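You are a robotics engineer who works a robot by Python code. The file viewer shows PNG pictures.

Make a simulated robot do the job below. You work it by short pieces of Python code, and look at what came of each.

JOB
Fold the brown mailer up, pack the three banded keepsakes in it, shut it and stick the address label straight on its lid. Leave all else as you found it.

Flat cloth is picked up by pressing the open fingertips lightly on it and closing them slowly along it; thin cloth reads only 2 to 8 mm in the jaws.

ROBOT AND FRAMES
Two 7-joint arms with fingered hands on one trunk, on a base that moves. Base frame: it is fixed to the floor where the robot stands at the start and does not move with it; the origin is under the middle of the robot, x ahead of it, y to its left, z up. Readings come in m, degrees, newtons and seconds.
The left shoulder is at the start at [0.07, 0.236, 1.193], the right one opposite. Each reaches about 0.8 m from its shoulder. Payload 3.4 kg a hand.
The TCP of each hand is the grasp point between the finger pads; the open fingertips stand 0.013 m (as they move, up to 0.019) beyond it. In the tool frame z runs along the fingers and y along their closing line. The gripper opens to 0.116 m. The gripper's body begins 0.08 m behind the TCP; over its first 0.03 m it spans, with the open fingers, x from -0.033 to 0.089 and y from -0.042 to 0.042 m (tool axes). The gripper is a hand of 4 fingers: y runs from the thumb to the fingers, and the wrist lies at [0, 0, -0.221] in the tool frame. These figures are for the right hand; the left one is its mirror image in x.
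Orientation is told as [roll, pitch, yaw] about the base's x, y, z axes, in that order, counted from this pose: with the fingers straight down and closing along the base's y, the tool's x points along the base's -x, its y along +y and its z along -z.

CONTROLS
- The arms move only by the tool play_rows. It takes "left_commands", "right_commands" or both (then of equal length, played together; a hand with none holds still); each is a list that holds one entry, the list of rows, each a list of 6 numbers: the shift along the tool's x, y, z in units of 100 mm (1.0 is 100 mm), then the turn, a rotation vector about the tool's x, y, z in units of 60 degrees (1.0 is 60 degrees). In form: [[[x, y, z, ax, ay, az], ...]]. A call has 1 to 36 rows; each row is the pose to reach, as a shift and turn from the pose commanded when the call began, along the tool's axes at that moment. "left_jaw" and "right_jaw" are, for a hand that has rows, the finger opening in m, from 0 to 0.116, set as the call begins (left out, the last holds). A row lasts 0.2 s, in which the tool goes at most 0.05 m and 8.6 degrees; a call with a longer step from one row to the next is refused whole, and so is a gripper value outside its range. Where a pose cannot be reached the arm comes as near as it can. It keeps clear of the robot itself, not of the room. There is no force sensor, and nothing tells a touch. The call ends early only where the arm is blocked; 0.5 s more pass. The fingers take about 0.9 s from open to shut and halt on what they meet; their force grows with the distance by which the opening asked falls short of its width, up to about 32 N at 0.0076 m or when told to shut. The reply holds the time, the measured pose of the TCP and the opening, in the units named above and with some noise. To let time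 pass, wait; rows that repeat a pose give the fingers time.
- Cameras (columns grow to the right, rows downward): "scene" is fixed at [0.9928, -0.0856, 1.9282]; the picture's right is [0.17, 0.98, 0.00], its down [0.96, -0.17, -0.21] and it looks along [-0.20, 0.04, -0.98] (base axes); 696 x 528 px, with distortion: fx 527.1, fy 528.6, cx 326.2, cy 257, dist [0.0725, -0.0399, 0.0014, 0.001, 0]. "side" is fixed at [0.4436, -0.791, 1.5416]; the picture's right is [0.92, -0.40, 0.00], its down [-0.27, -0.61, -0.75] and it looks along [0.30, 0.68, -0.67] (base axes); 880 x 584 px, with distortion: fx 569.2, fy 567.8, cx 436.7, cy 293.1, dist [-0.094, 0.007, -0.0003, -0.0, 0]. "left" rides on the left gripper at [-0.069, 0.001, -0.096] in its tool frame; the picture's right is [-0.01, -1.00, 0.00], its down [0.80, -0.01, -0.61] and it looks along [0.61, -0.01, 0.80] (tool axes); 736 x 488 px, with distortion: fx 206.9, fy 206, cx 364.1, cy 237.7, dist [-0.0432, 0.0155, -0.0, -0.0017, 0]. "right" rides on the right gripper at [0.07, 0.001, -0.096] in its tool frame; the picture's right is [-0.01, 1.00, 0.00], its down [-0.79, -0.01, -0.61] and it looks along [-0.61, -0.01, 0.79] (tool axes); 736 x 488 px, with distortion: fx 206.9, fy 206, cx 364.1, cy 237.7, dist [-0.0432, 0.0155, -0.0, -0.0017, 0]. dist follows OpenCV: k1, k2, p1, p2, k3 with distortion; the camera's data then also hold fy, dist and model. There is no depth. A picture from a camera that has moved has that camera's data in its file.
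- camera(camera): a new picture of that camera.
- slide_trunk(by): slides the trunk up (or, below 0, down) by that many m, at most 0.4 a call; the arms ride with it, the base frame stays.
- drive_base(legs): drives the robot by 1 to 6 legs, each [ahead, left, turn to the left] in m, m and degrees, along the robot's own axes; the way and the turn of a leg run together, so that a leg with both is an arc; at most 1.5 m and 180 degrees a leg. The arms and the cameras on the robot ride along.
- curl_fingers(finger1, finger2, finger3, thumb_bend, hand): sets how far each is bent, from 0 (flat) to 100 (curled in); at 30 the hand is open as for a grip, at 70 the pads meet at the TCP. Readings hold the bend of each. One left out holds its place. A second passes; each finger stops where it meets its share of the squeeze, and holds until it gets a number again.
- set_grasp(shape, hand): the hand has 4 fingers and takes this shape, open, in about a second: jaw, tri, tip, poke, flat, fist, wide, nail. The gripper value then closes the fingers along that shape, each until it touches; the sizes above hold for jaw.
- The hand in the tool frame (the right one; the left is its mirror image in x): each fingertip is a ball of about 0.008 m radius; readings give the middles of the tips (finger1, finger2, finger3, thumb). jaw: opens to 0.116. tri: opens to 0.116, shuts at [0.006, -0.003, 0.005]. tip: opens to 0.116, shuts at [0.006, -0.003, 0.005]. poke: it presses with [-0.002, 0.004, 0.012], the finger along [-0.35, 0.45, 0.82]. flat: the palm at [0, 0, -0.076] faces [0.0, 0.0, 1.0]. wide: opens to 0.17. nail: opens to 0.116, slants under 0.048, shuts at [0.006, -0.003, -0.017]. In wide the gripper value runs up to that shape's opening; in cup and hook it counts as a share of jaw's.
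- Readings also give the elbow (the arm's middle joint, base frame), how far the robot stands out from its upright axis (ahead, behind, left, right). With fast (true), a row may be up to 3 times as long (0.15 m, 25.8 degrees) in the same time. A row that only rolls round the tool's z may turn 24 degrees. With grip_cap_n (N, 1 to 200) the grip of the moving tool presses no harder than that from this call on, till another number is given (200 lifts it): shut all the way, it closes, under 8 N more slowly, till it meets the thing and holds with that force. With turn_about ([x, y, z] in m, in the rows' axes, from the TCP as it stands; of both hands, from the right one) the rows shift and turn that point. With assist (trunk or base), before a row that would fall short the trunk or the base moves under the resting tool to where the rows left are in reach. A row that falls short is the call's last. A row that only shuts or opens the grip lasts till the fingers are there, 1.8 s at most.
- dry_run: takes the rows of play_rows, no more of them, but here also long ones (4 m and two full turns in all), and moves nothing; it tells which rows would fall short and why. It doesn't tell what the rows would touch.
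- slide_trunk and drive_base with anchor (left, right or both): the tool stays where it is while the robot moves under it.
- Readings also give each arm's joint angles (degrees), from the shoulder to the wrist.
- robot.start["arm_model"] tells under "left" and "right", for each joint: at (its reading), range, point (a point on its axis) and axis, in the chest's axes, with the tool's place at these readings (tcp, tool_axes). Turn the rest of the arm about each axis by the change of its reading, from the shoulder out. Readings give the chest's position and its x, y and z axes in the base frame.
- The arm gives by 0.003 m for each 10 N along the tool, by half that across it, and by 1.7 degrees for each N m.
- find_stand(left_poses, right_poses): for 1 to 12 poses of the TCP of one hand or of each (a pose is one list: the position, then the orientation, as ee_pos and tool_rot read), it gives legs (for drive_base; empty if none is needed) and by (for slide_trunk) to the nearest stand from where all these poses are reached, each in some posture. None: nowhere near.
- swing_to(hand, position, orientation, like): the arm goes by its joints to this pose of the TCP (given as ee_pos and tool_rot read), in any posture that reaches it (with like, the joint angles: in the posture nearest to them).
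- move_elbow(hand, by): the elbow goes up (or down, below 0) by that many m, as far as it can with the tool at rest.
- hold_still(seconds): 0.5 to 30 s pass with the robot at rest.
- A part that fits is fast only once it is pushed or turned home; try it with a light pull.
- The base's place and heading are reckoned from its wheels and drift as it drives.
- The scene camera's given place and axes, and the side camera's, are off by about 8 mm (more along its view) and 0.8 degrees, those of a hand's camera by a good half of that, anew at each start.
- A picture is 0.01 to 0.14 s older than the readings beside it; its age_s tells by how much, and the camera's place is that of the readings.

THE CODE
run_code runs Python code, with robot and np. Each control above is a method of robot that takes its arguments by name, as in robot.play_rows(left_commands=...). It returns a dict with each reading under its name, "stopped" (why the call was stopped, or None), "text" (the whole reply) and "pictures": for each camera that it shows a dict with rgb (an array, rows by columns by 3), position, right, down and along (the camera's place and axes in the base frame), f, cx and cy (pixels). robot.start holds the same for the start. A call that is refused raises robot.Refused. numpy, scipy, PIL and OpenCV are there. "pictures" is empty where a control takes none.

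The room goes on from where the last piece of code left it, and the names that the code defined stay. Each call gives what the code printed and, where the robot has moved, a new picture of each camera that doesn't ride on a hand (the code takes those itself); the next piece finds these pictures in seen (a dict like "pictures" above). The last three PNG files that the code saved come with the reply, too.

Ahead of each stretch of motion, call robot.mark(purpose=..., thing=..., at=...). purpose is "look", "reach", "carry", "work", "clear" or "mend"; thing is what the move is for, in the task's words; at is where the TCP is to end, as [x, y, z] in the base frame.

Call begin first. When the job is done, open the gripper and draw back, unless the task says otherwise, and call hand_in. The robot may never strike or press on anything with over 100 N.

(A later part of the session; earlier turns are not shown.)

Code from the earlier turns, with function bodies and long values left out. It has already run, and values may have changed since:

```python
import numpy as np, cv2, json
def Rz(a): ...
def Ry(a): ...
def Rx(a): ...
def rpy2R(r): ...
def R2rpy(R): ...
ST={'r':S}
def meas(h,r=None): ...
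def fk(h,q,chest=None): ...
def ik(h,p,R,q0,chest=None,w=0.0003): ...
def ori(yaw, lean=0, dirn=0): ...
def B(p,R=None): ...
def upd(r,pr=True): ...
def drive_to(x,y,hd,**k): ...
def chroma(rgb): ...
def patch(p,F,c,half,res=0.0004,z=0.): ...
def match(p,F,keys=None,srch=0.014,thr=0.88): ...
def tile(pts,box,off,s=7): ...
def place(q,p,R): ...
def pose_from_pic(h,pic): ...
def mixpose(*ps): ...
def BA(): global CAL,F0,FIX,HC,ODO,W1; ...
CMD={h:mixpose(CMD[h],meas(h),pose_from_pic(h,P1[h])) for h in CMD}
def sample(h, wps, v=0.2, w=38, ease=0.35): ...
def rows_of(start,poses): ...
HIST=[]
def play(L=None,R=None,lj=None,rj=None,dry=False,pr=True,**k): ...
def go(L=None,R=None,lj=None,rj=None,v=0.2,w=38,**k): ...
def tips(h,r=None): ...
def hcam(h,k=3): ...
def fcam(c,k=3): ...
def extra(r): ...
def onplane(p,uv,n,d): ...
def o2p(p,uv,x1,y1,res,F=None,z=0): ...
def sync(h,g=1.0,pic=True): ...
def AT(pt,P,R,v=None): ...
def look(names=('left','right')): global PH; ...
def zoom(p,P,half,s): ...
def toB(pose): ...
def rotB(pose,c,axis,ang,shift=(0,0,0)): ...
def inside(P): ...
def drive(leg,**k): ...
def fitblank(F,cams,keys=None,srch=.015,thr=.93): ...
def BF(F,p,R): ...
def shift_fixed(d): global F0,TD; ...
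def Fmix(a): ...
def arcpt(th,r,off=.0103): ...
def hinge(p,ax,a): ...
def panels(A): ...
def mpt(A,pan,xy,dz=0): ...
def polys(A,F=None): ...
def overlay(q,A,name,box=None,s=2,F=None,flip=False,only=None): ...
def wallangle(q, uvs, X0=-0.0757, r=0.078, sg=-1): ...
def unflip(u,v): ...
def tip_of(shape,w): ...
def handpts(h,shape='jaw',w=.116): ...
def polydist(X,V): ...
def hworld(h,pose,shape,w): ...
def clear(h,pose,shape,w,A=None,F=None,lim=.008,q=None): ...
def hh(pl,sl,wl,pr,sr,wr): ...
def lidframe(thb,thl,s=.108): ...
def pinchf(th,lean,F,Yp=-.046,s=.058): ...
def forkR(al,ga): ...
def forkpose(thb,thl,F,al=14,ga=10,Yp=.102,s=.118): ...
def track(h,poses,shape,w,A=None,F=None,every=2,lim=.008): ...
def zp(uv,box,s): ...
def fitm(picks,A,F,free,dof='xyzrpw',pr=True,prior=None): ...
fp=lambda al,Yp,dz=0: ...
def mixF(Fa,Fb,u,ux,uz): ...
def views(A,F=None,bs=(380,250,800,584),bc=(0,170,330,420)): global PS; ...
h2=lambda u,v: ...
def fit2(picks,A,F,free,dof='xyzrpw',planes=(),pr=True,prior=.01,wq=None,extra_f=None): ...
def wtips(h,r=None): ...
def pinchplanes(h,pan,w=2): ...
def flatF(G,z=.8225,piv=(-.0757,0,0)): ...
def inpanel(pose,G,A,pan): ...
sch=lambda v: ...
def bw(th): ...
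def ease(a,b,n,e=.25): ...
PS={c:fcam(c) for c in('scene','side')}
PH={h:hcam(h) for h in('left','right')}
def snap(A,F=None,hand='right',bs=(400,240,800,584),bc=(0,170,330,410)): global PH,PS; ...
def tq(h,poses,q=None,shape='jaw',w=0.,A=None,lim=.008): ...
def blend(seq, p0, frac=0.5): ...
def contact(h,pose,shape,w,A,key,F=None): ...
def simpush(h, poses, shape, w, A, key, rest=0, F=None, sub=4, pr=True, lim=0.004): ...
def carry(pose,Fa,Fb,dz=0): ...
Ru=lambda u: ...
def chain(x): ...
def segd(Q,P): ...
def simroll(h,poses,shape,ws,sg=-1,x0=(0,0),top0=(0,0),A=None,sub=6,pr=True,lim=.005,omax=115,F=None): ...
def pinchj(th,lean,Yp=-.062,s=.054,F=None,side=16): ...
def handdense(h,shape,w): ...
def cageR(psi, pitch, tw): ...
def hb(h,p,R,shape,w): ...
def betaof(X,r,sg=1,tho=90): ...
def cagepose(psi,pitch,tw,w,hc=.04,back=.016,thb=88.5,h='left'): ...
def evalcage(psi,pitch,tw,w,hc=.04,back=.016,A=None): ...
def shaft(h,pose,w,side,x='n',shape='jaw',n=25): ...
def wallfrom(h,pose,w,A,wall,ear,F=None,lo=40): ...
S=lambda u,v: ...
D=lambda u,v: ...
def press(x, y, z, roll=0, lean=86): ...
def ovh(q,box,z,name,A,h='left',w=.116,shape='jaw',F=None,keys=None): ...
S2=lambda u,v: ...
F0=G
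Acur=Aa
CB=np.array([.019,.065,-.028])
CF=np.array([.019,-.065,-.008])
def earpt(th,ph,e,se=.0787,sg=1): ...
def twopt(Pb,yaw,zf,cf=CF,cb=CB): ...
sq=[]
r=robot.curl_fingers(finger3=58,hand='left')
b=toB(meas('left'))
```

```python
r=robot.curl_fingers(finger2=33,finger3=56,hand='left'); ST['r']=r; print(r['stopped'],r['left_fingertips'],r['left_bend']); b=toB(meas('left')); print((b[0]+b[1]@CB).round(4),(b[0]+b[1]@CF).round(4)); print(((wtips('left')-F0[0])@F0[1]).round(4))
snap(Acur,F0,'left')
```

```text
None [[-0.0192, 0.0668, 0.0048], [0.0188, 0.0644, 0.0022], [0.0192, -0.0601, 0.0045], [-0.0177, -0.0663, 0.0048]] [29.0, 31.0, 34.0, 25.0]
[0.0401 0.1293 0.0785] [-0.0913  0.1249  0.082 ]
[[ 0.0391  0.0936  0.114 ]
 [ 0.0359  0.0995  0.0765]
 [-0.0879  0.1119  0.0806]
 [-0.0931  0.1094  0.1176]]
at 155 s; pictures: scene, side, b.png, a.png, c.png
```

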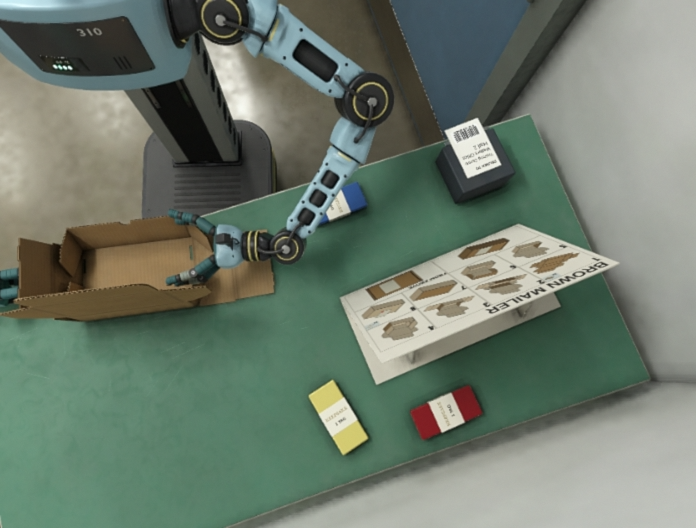

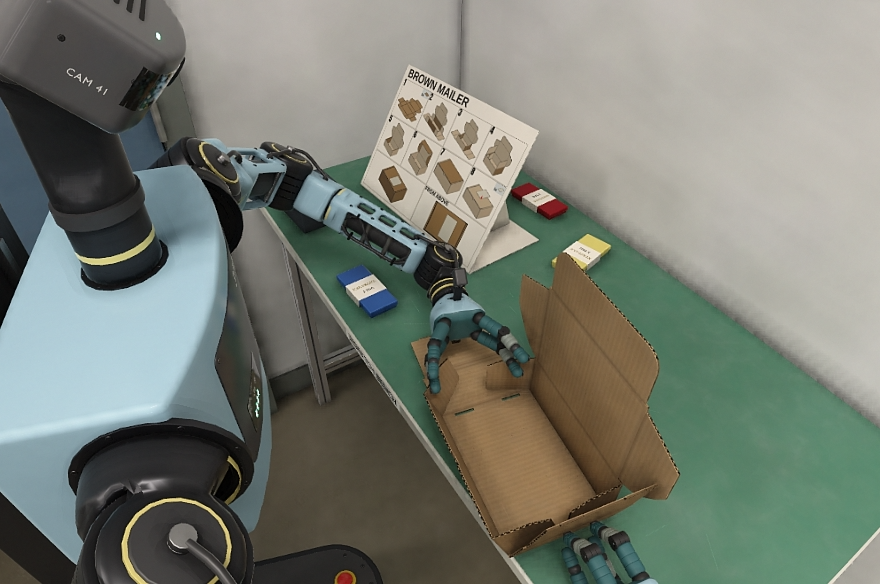

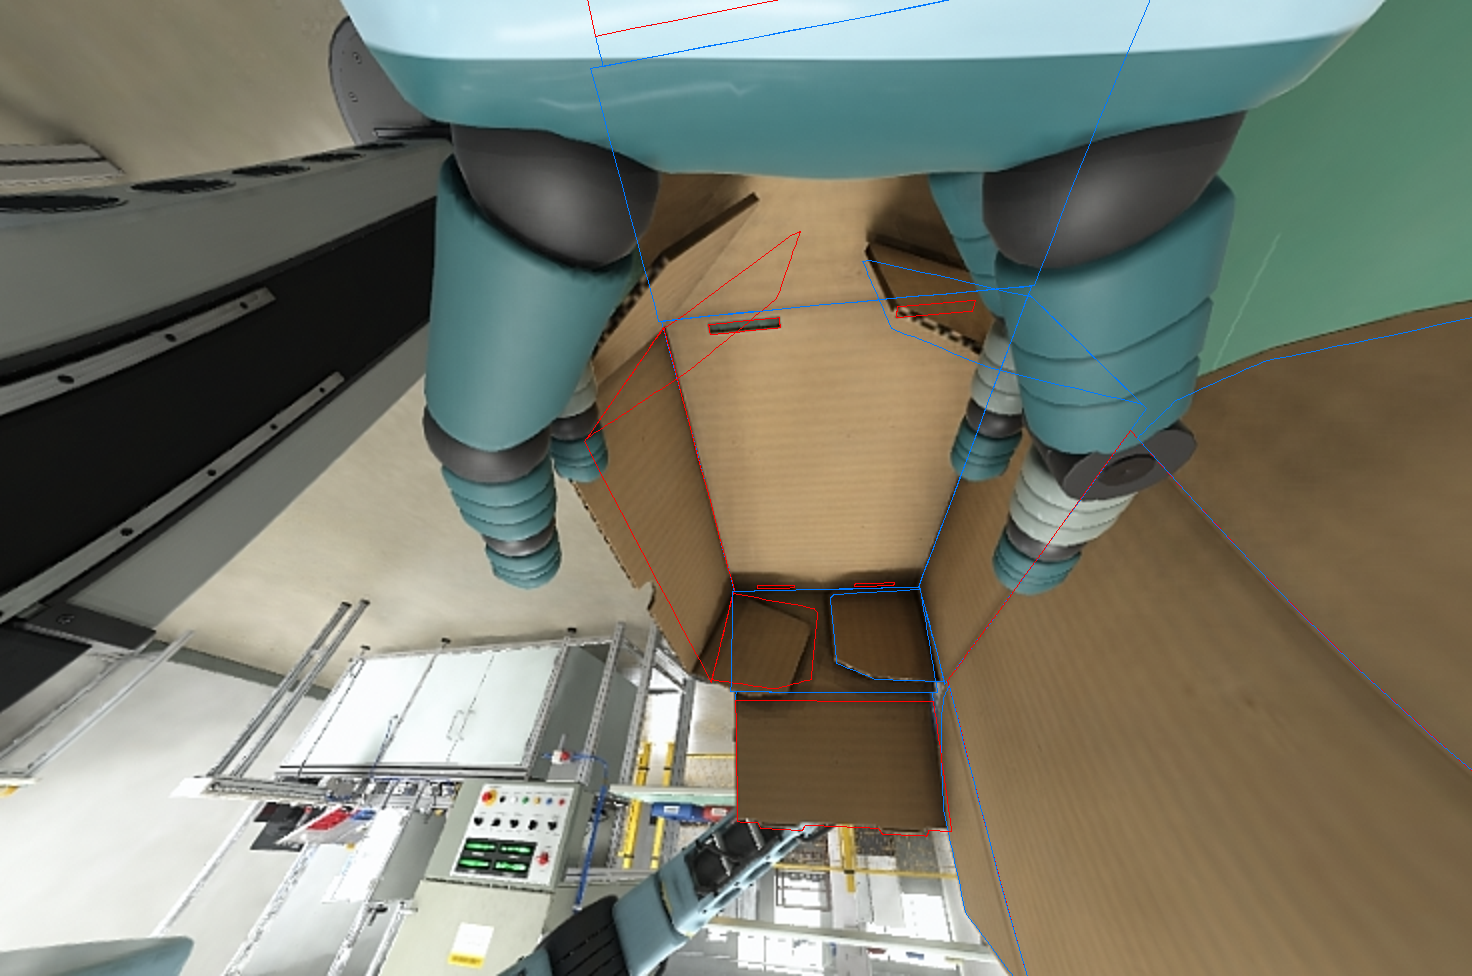

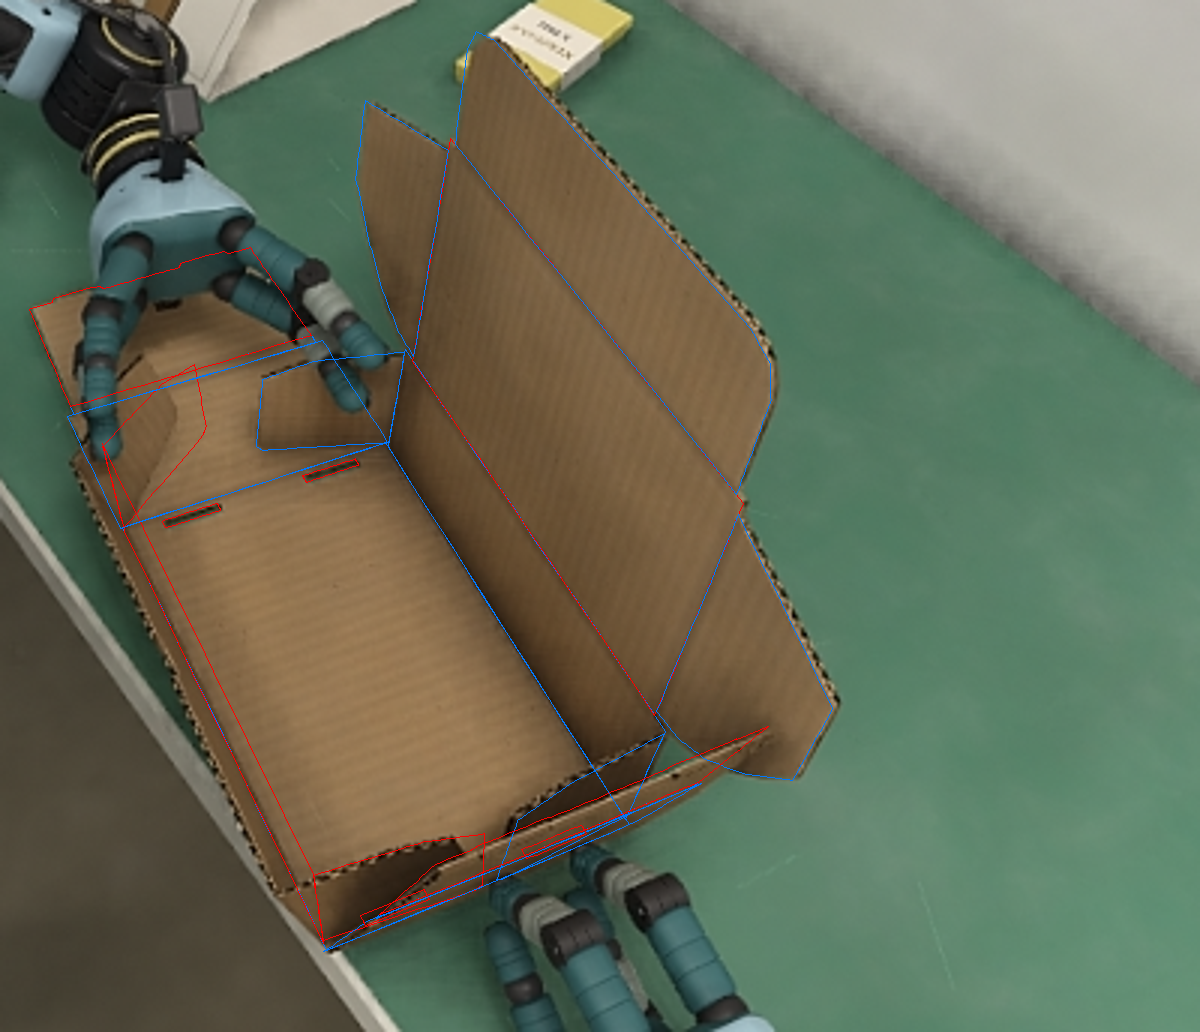

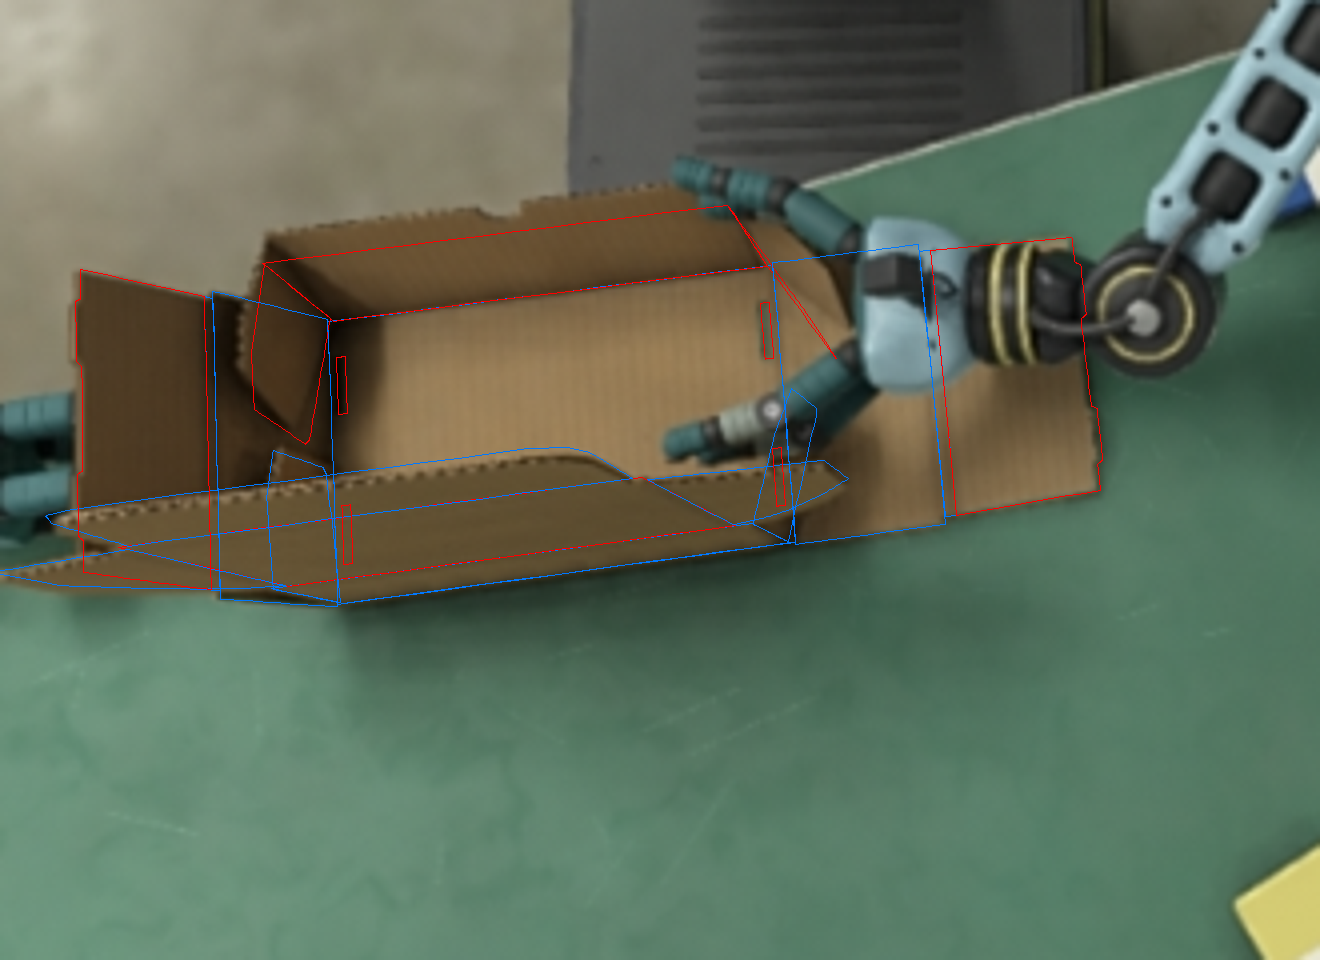

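```python
p0=toB(CMD['left']); Pb=p0[0]+p0[1]@CB
sq=[twopt(Pb+[0,0,dz],-7,z) for dz,z in((.0001,.0813),(.0002,.0818),(.0003,.0823),(.0004,.0828),(.0004,.083))]
r=play(sq); print(r['left_fingertips'],r['left_bend']); b=toB(meas('left')); print((b[0]+b[1]@CB).round(4),(b[0]+b[1]@CF).round(4)); print(((wtips('left')-F0[0])@F0[1]).round(4))
snap(Acur,F0,'left')
```

```text
left B [-0.0268  0.109   0.0974] err mm [ 0.9 -0.2 -0.7] rot [-0.  -0.2  0.1] open 0.1176 q [ 33.  60. -66.  97. -19.  55. 158.]
right B [-0.     -0.1557  0.0533] err mm [ 0.1  1.4 -1.7] rot [0.1 0.1 0.2] open 0.0126 q [ 59.  54. -94.  71. -11.  72.  58.]
t 156.8 stopped None
[[-0.0192, 0.0668, 0.0048], [0.0195, 0.063, 0.0013], [0.0192, -0.0584, 0.0048], [-0.0177, -0.0663, 0.0048]] [29.0, 32.0, 36.0, 25.0]
[0.0404 0.1303 0.0774] [-0.0909  0.1261  0.082 ]
[[ 0.0396  0.0948  0.1131]
 [ 0.0348  0.1016  0.075 ]
 [-0.086   0.1126  0.0806]
 [-0.0924  0.1108  0.1177]]
at 157 s; pictures: scene, side, b.png, a.png, c.png
```

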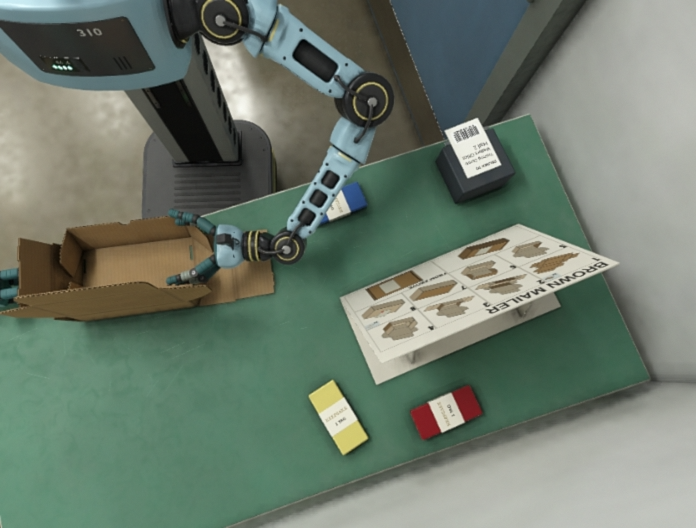

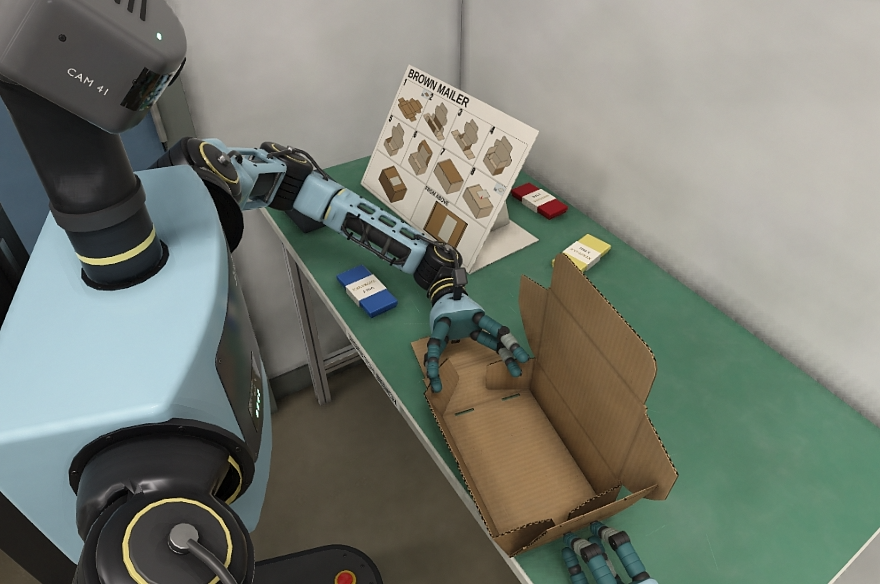

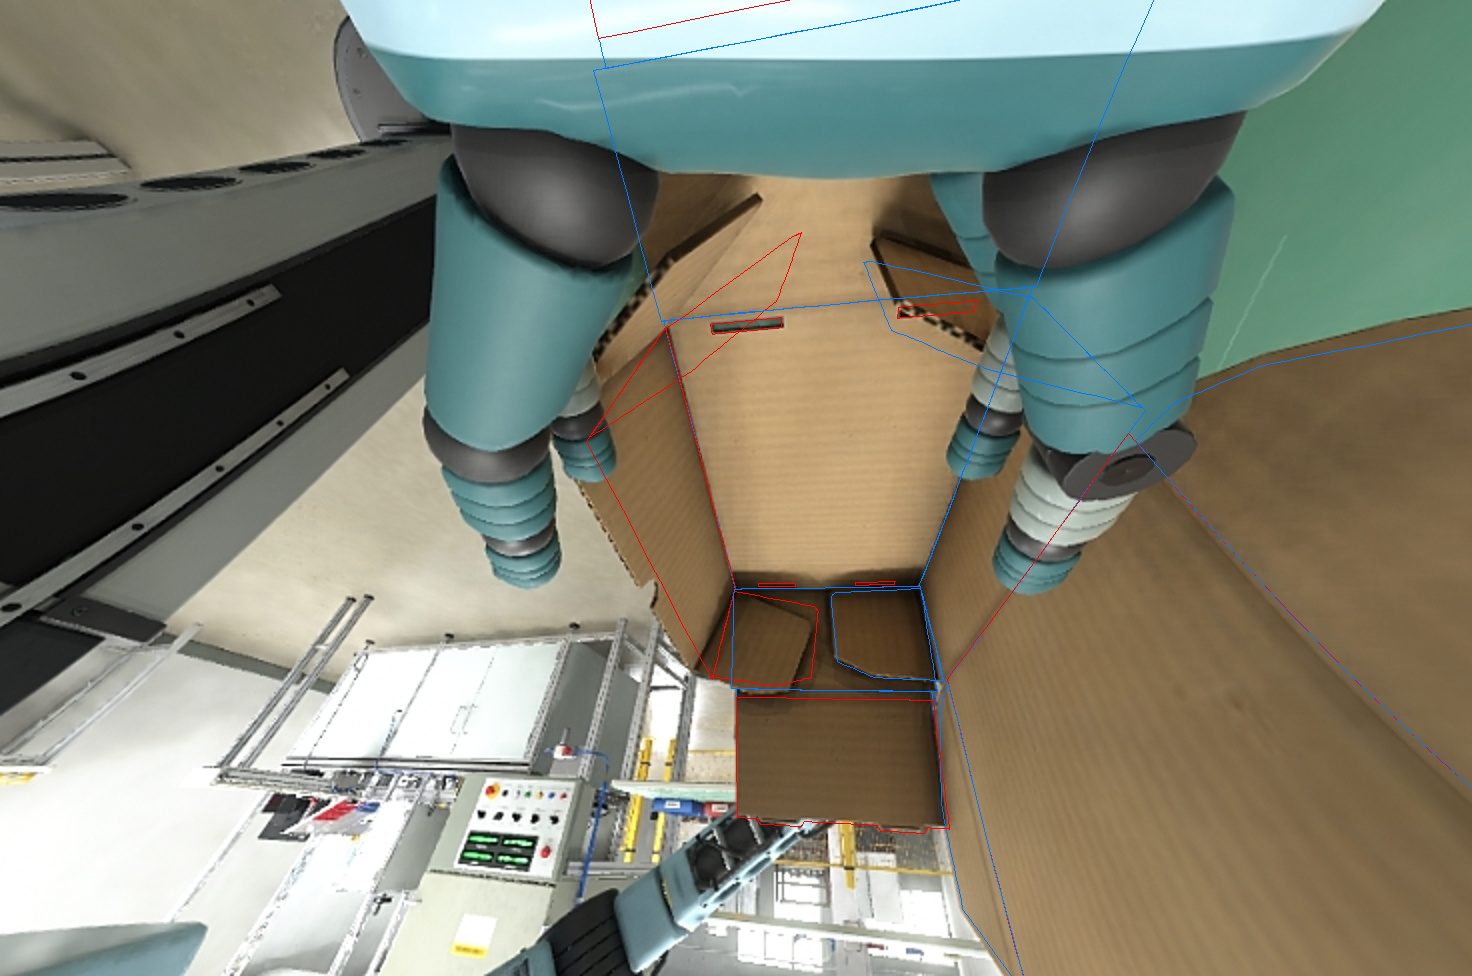

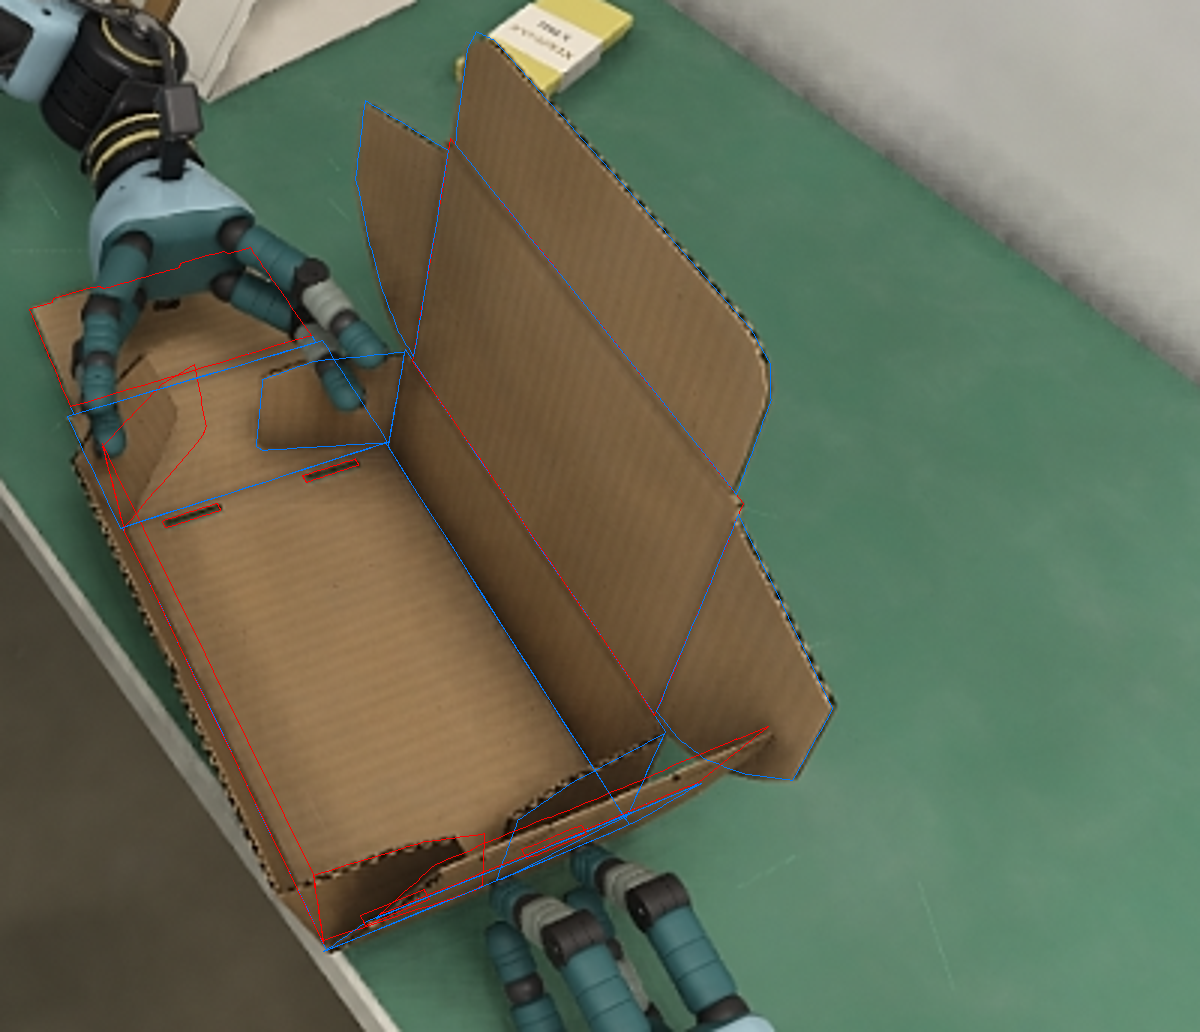

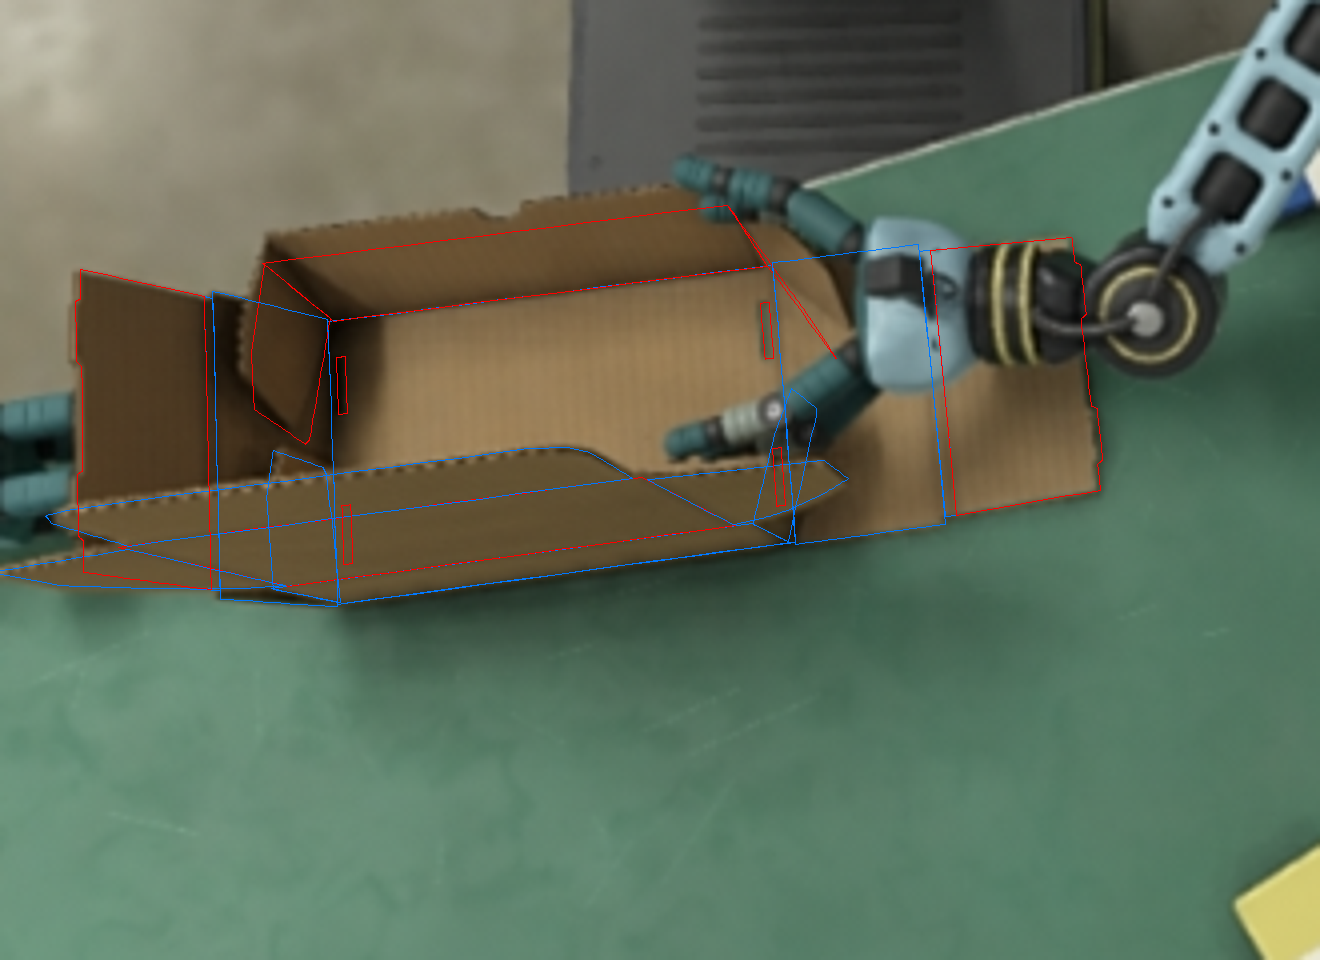

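```python
sq=[twopt(Pb+[0,0,dz],-7,z) for dz,z in((.0006,.0837),(.0008,.0844),(.001,.085),(.001,.085))]
r=play(sq,grip_cap_n=200); print(r['left_fingertips'],r['left_bend'],r['chest position']); b=toB(meas('left')); print((b[0]+b[1]@CB).round(4),(b[0]+b[1]@CF).round(4)); print(((wtips('left')-F0[0])@F0[1]).round(4))
snap(Acur,F0,'left')
```

```text
left B [-0.0281  0.1086  0.0998] err mm [-0.7 -0.5  0.4] rot [ 0.2 -0.1  0.1] open 0.1176 q [ 33.  61. -66.  98. -19.  55. 159.]
right B [ 0.0003 -0.1554  0.0532] err mm [ 0.4  1.6 -1.8] rot [0.1 0.1 0.2] open 0.0123 q [ 59.  54. -94.  71. -11.  71.  58.]
t 158.8 stopped None
[[-0.0192, 0.0668, 0.0048], [0.0189, 0.0617, 0.0008], [0.0184, -0.0537, 0.0026], [-0.0177, -0.0663, 0.0048]] [29.0, 33.0, 39.0, 25.0] [0.3071, -0.3725, 1.1927]
[0.0388 0.1301 0.079 ] [-0.0925  0.1258  0.0853]
[[ 0.0384  0.0944  0.1146]
 [ 0.032   0.102   0.0772]
 [-0.0826  0.1139  0.0845]
 [-0.0936  0.1103  0.121 ]]
at 159 s; pictures: scene, side, b.png, a.png, c.png
```

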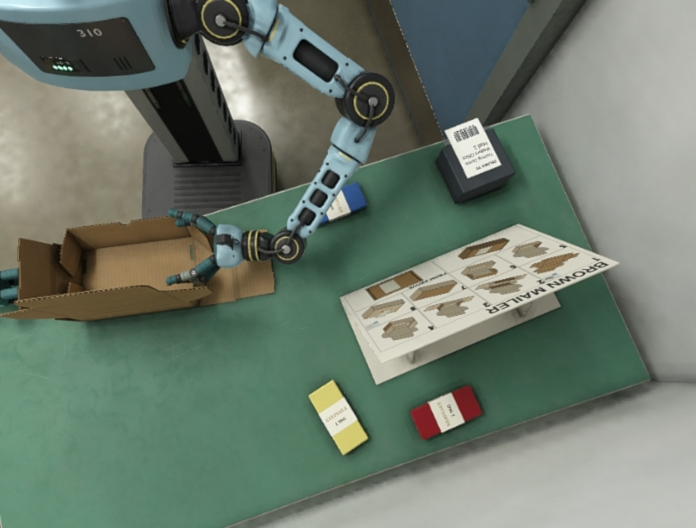

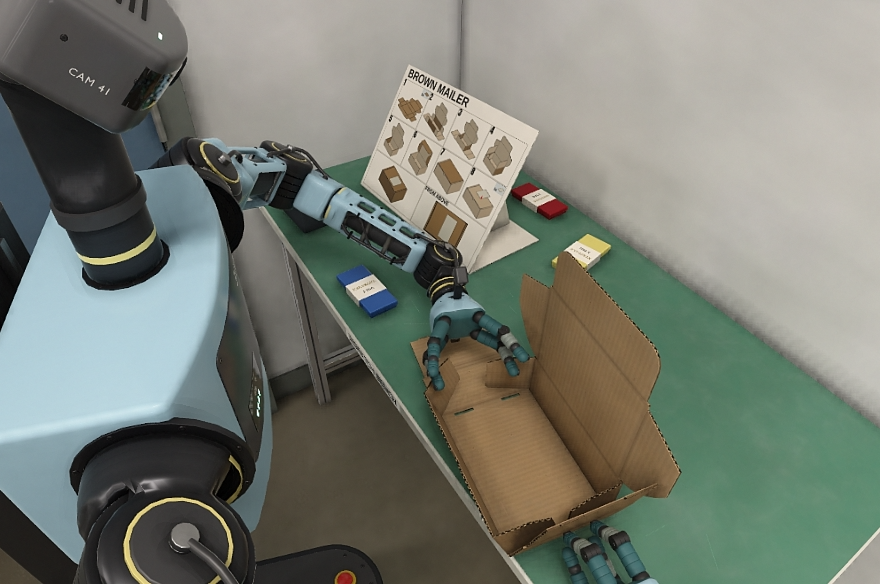

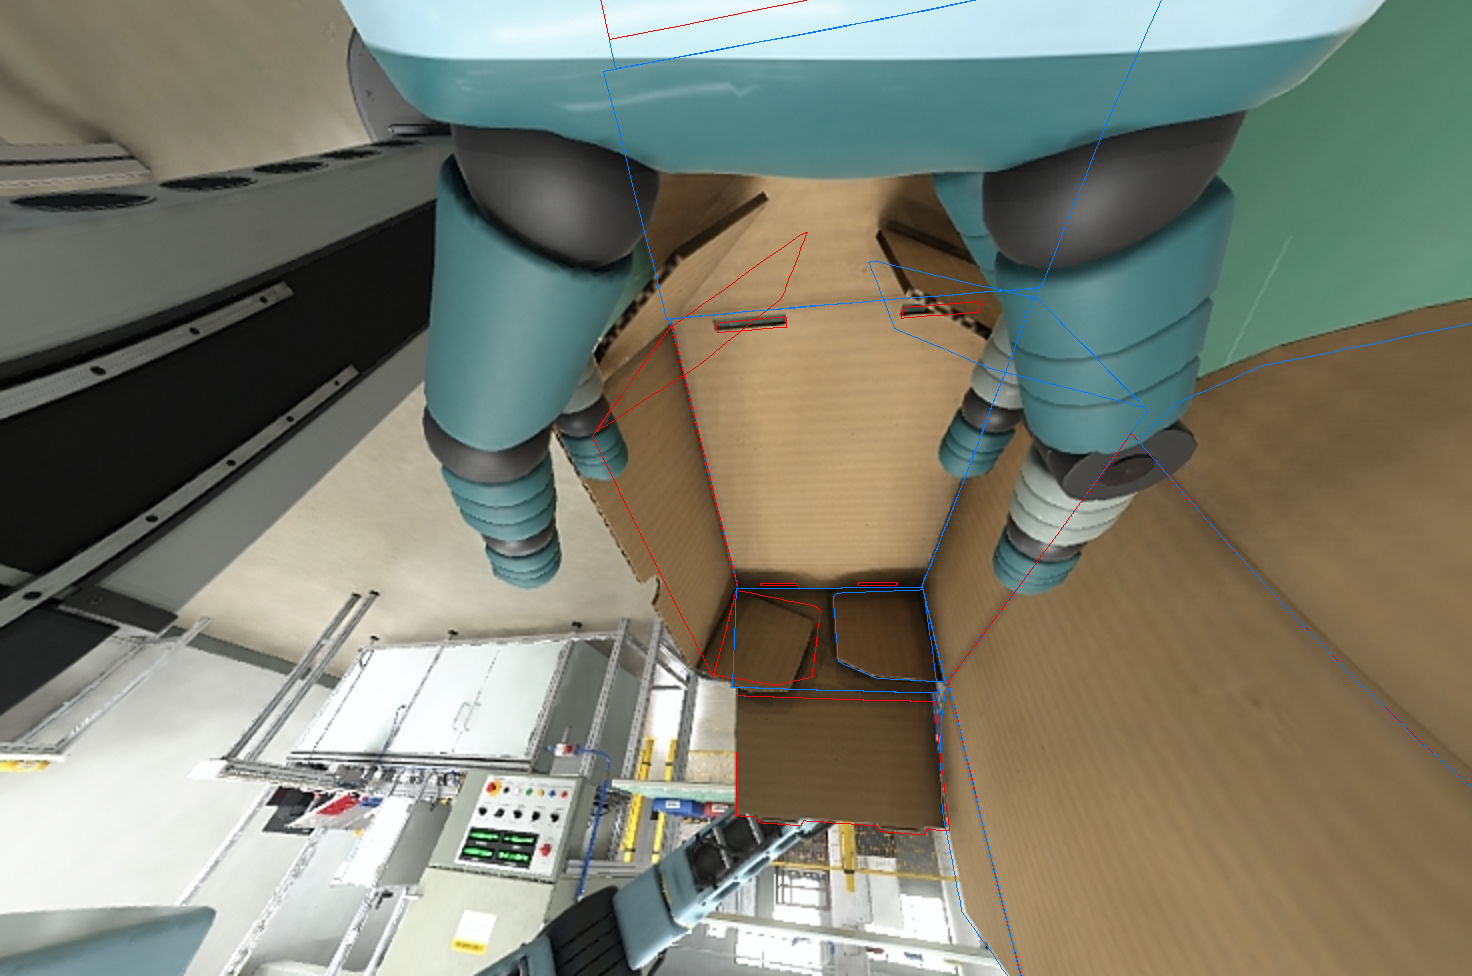

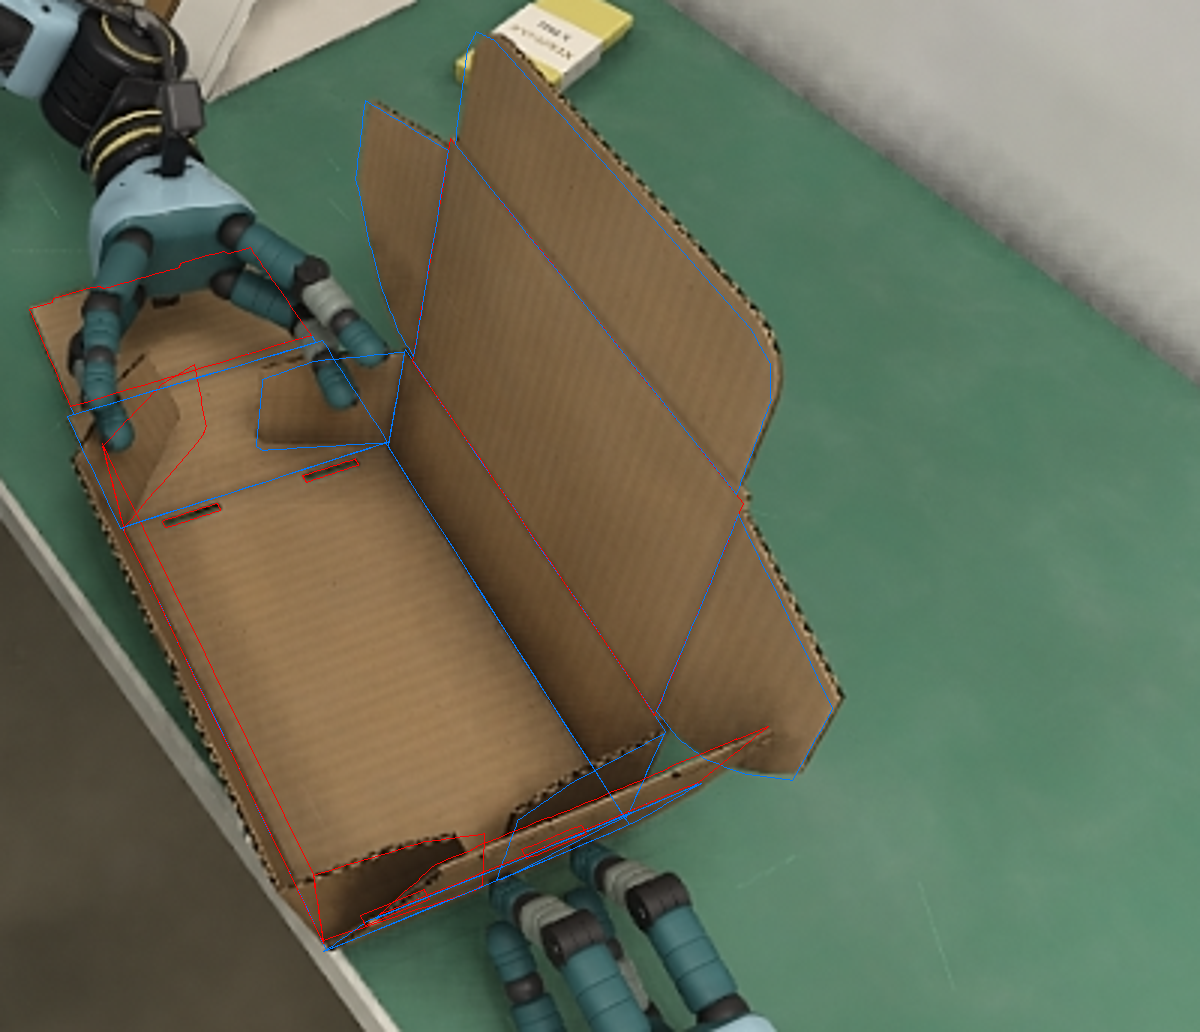

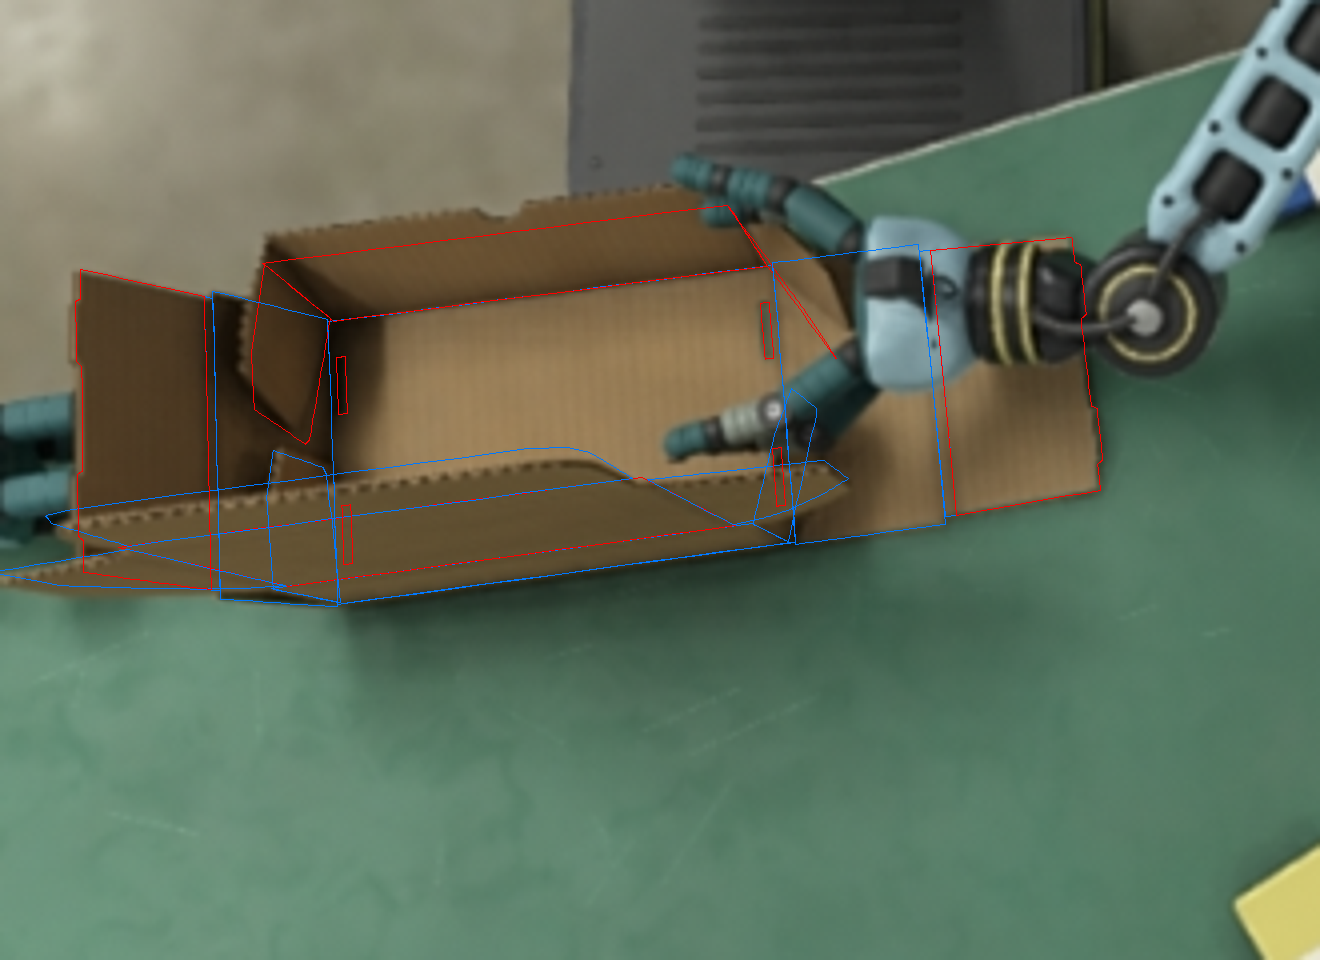

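```python
old=PH['left']['rgb'].astype(float)
snap(Acur,F0,'left'); new=PH['left']['rgb'].astype(float); print(np.abs(old-new).max(),(np.abs(old-new).max(2)>25).sum())
sc,sd,lc,rc=PS['scene'],PS['side'],PH['left'],PH['right']
Aa={**Acur,'f':70,'b':89,'fL':47,'bL':60}
overlay(lc,Aa,'b.png',(200,220,520,420),4.5,F=F0,flip=True)
overlay(sd,Aa,'a.png',(410,290,560,430),8,F=F0)
overlay(rc,Aa,'c.png',None,2,F=F0,flip=True)
```

```text
4.0 0
at 159 s; pictures: b.png, a.png, c.png
```

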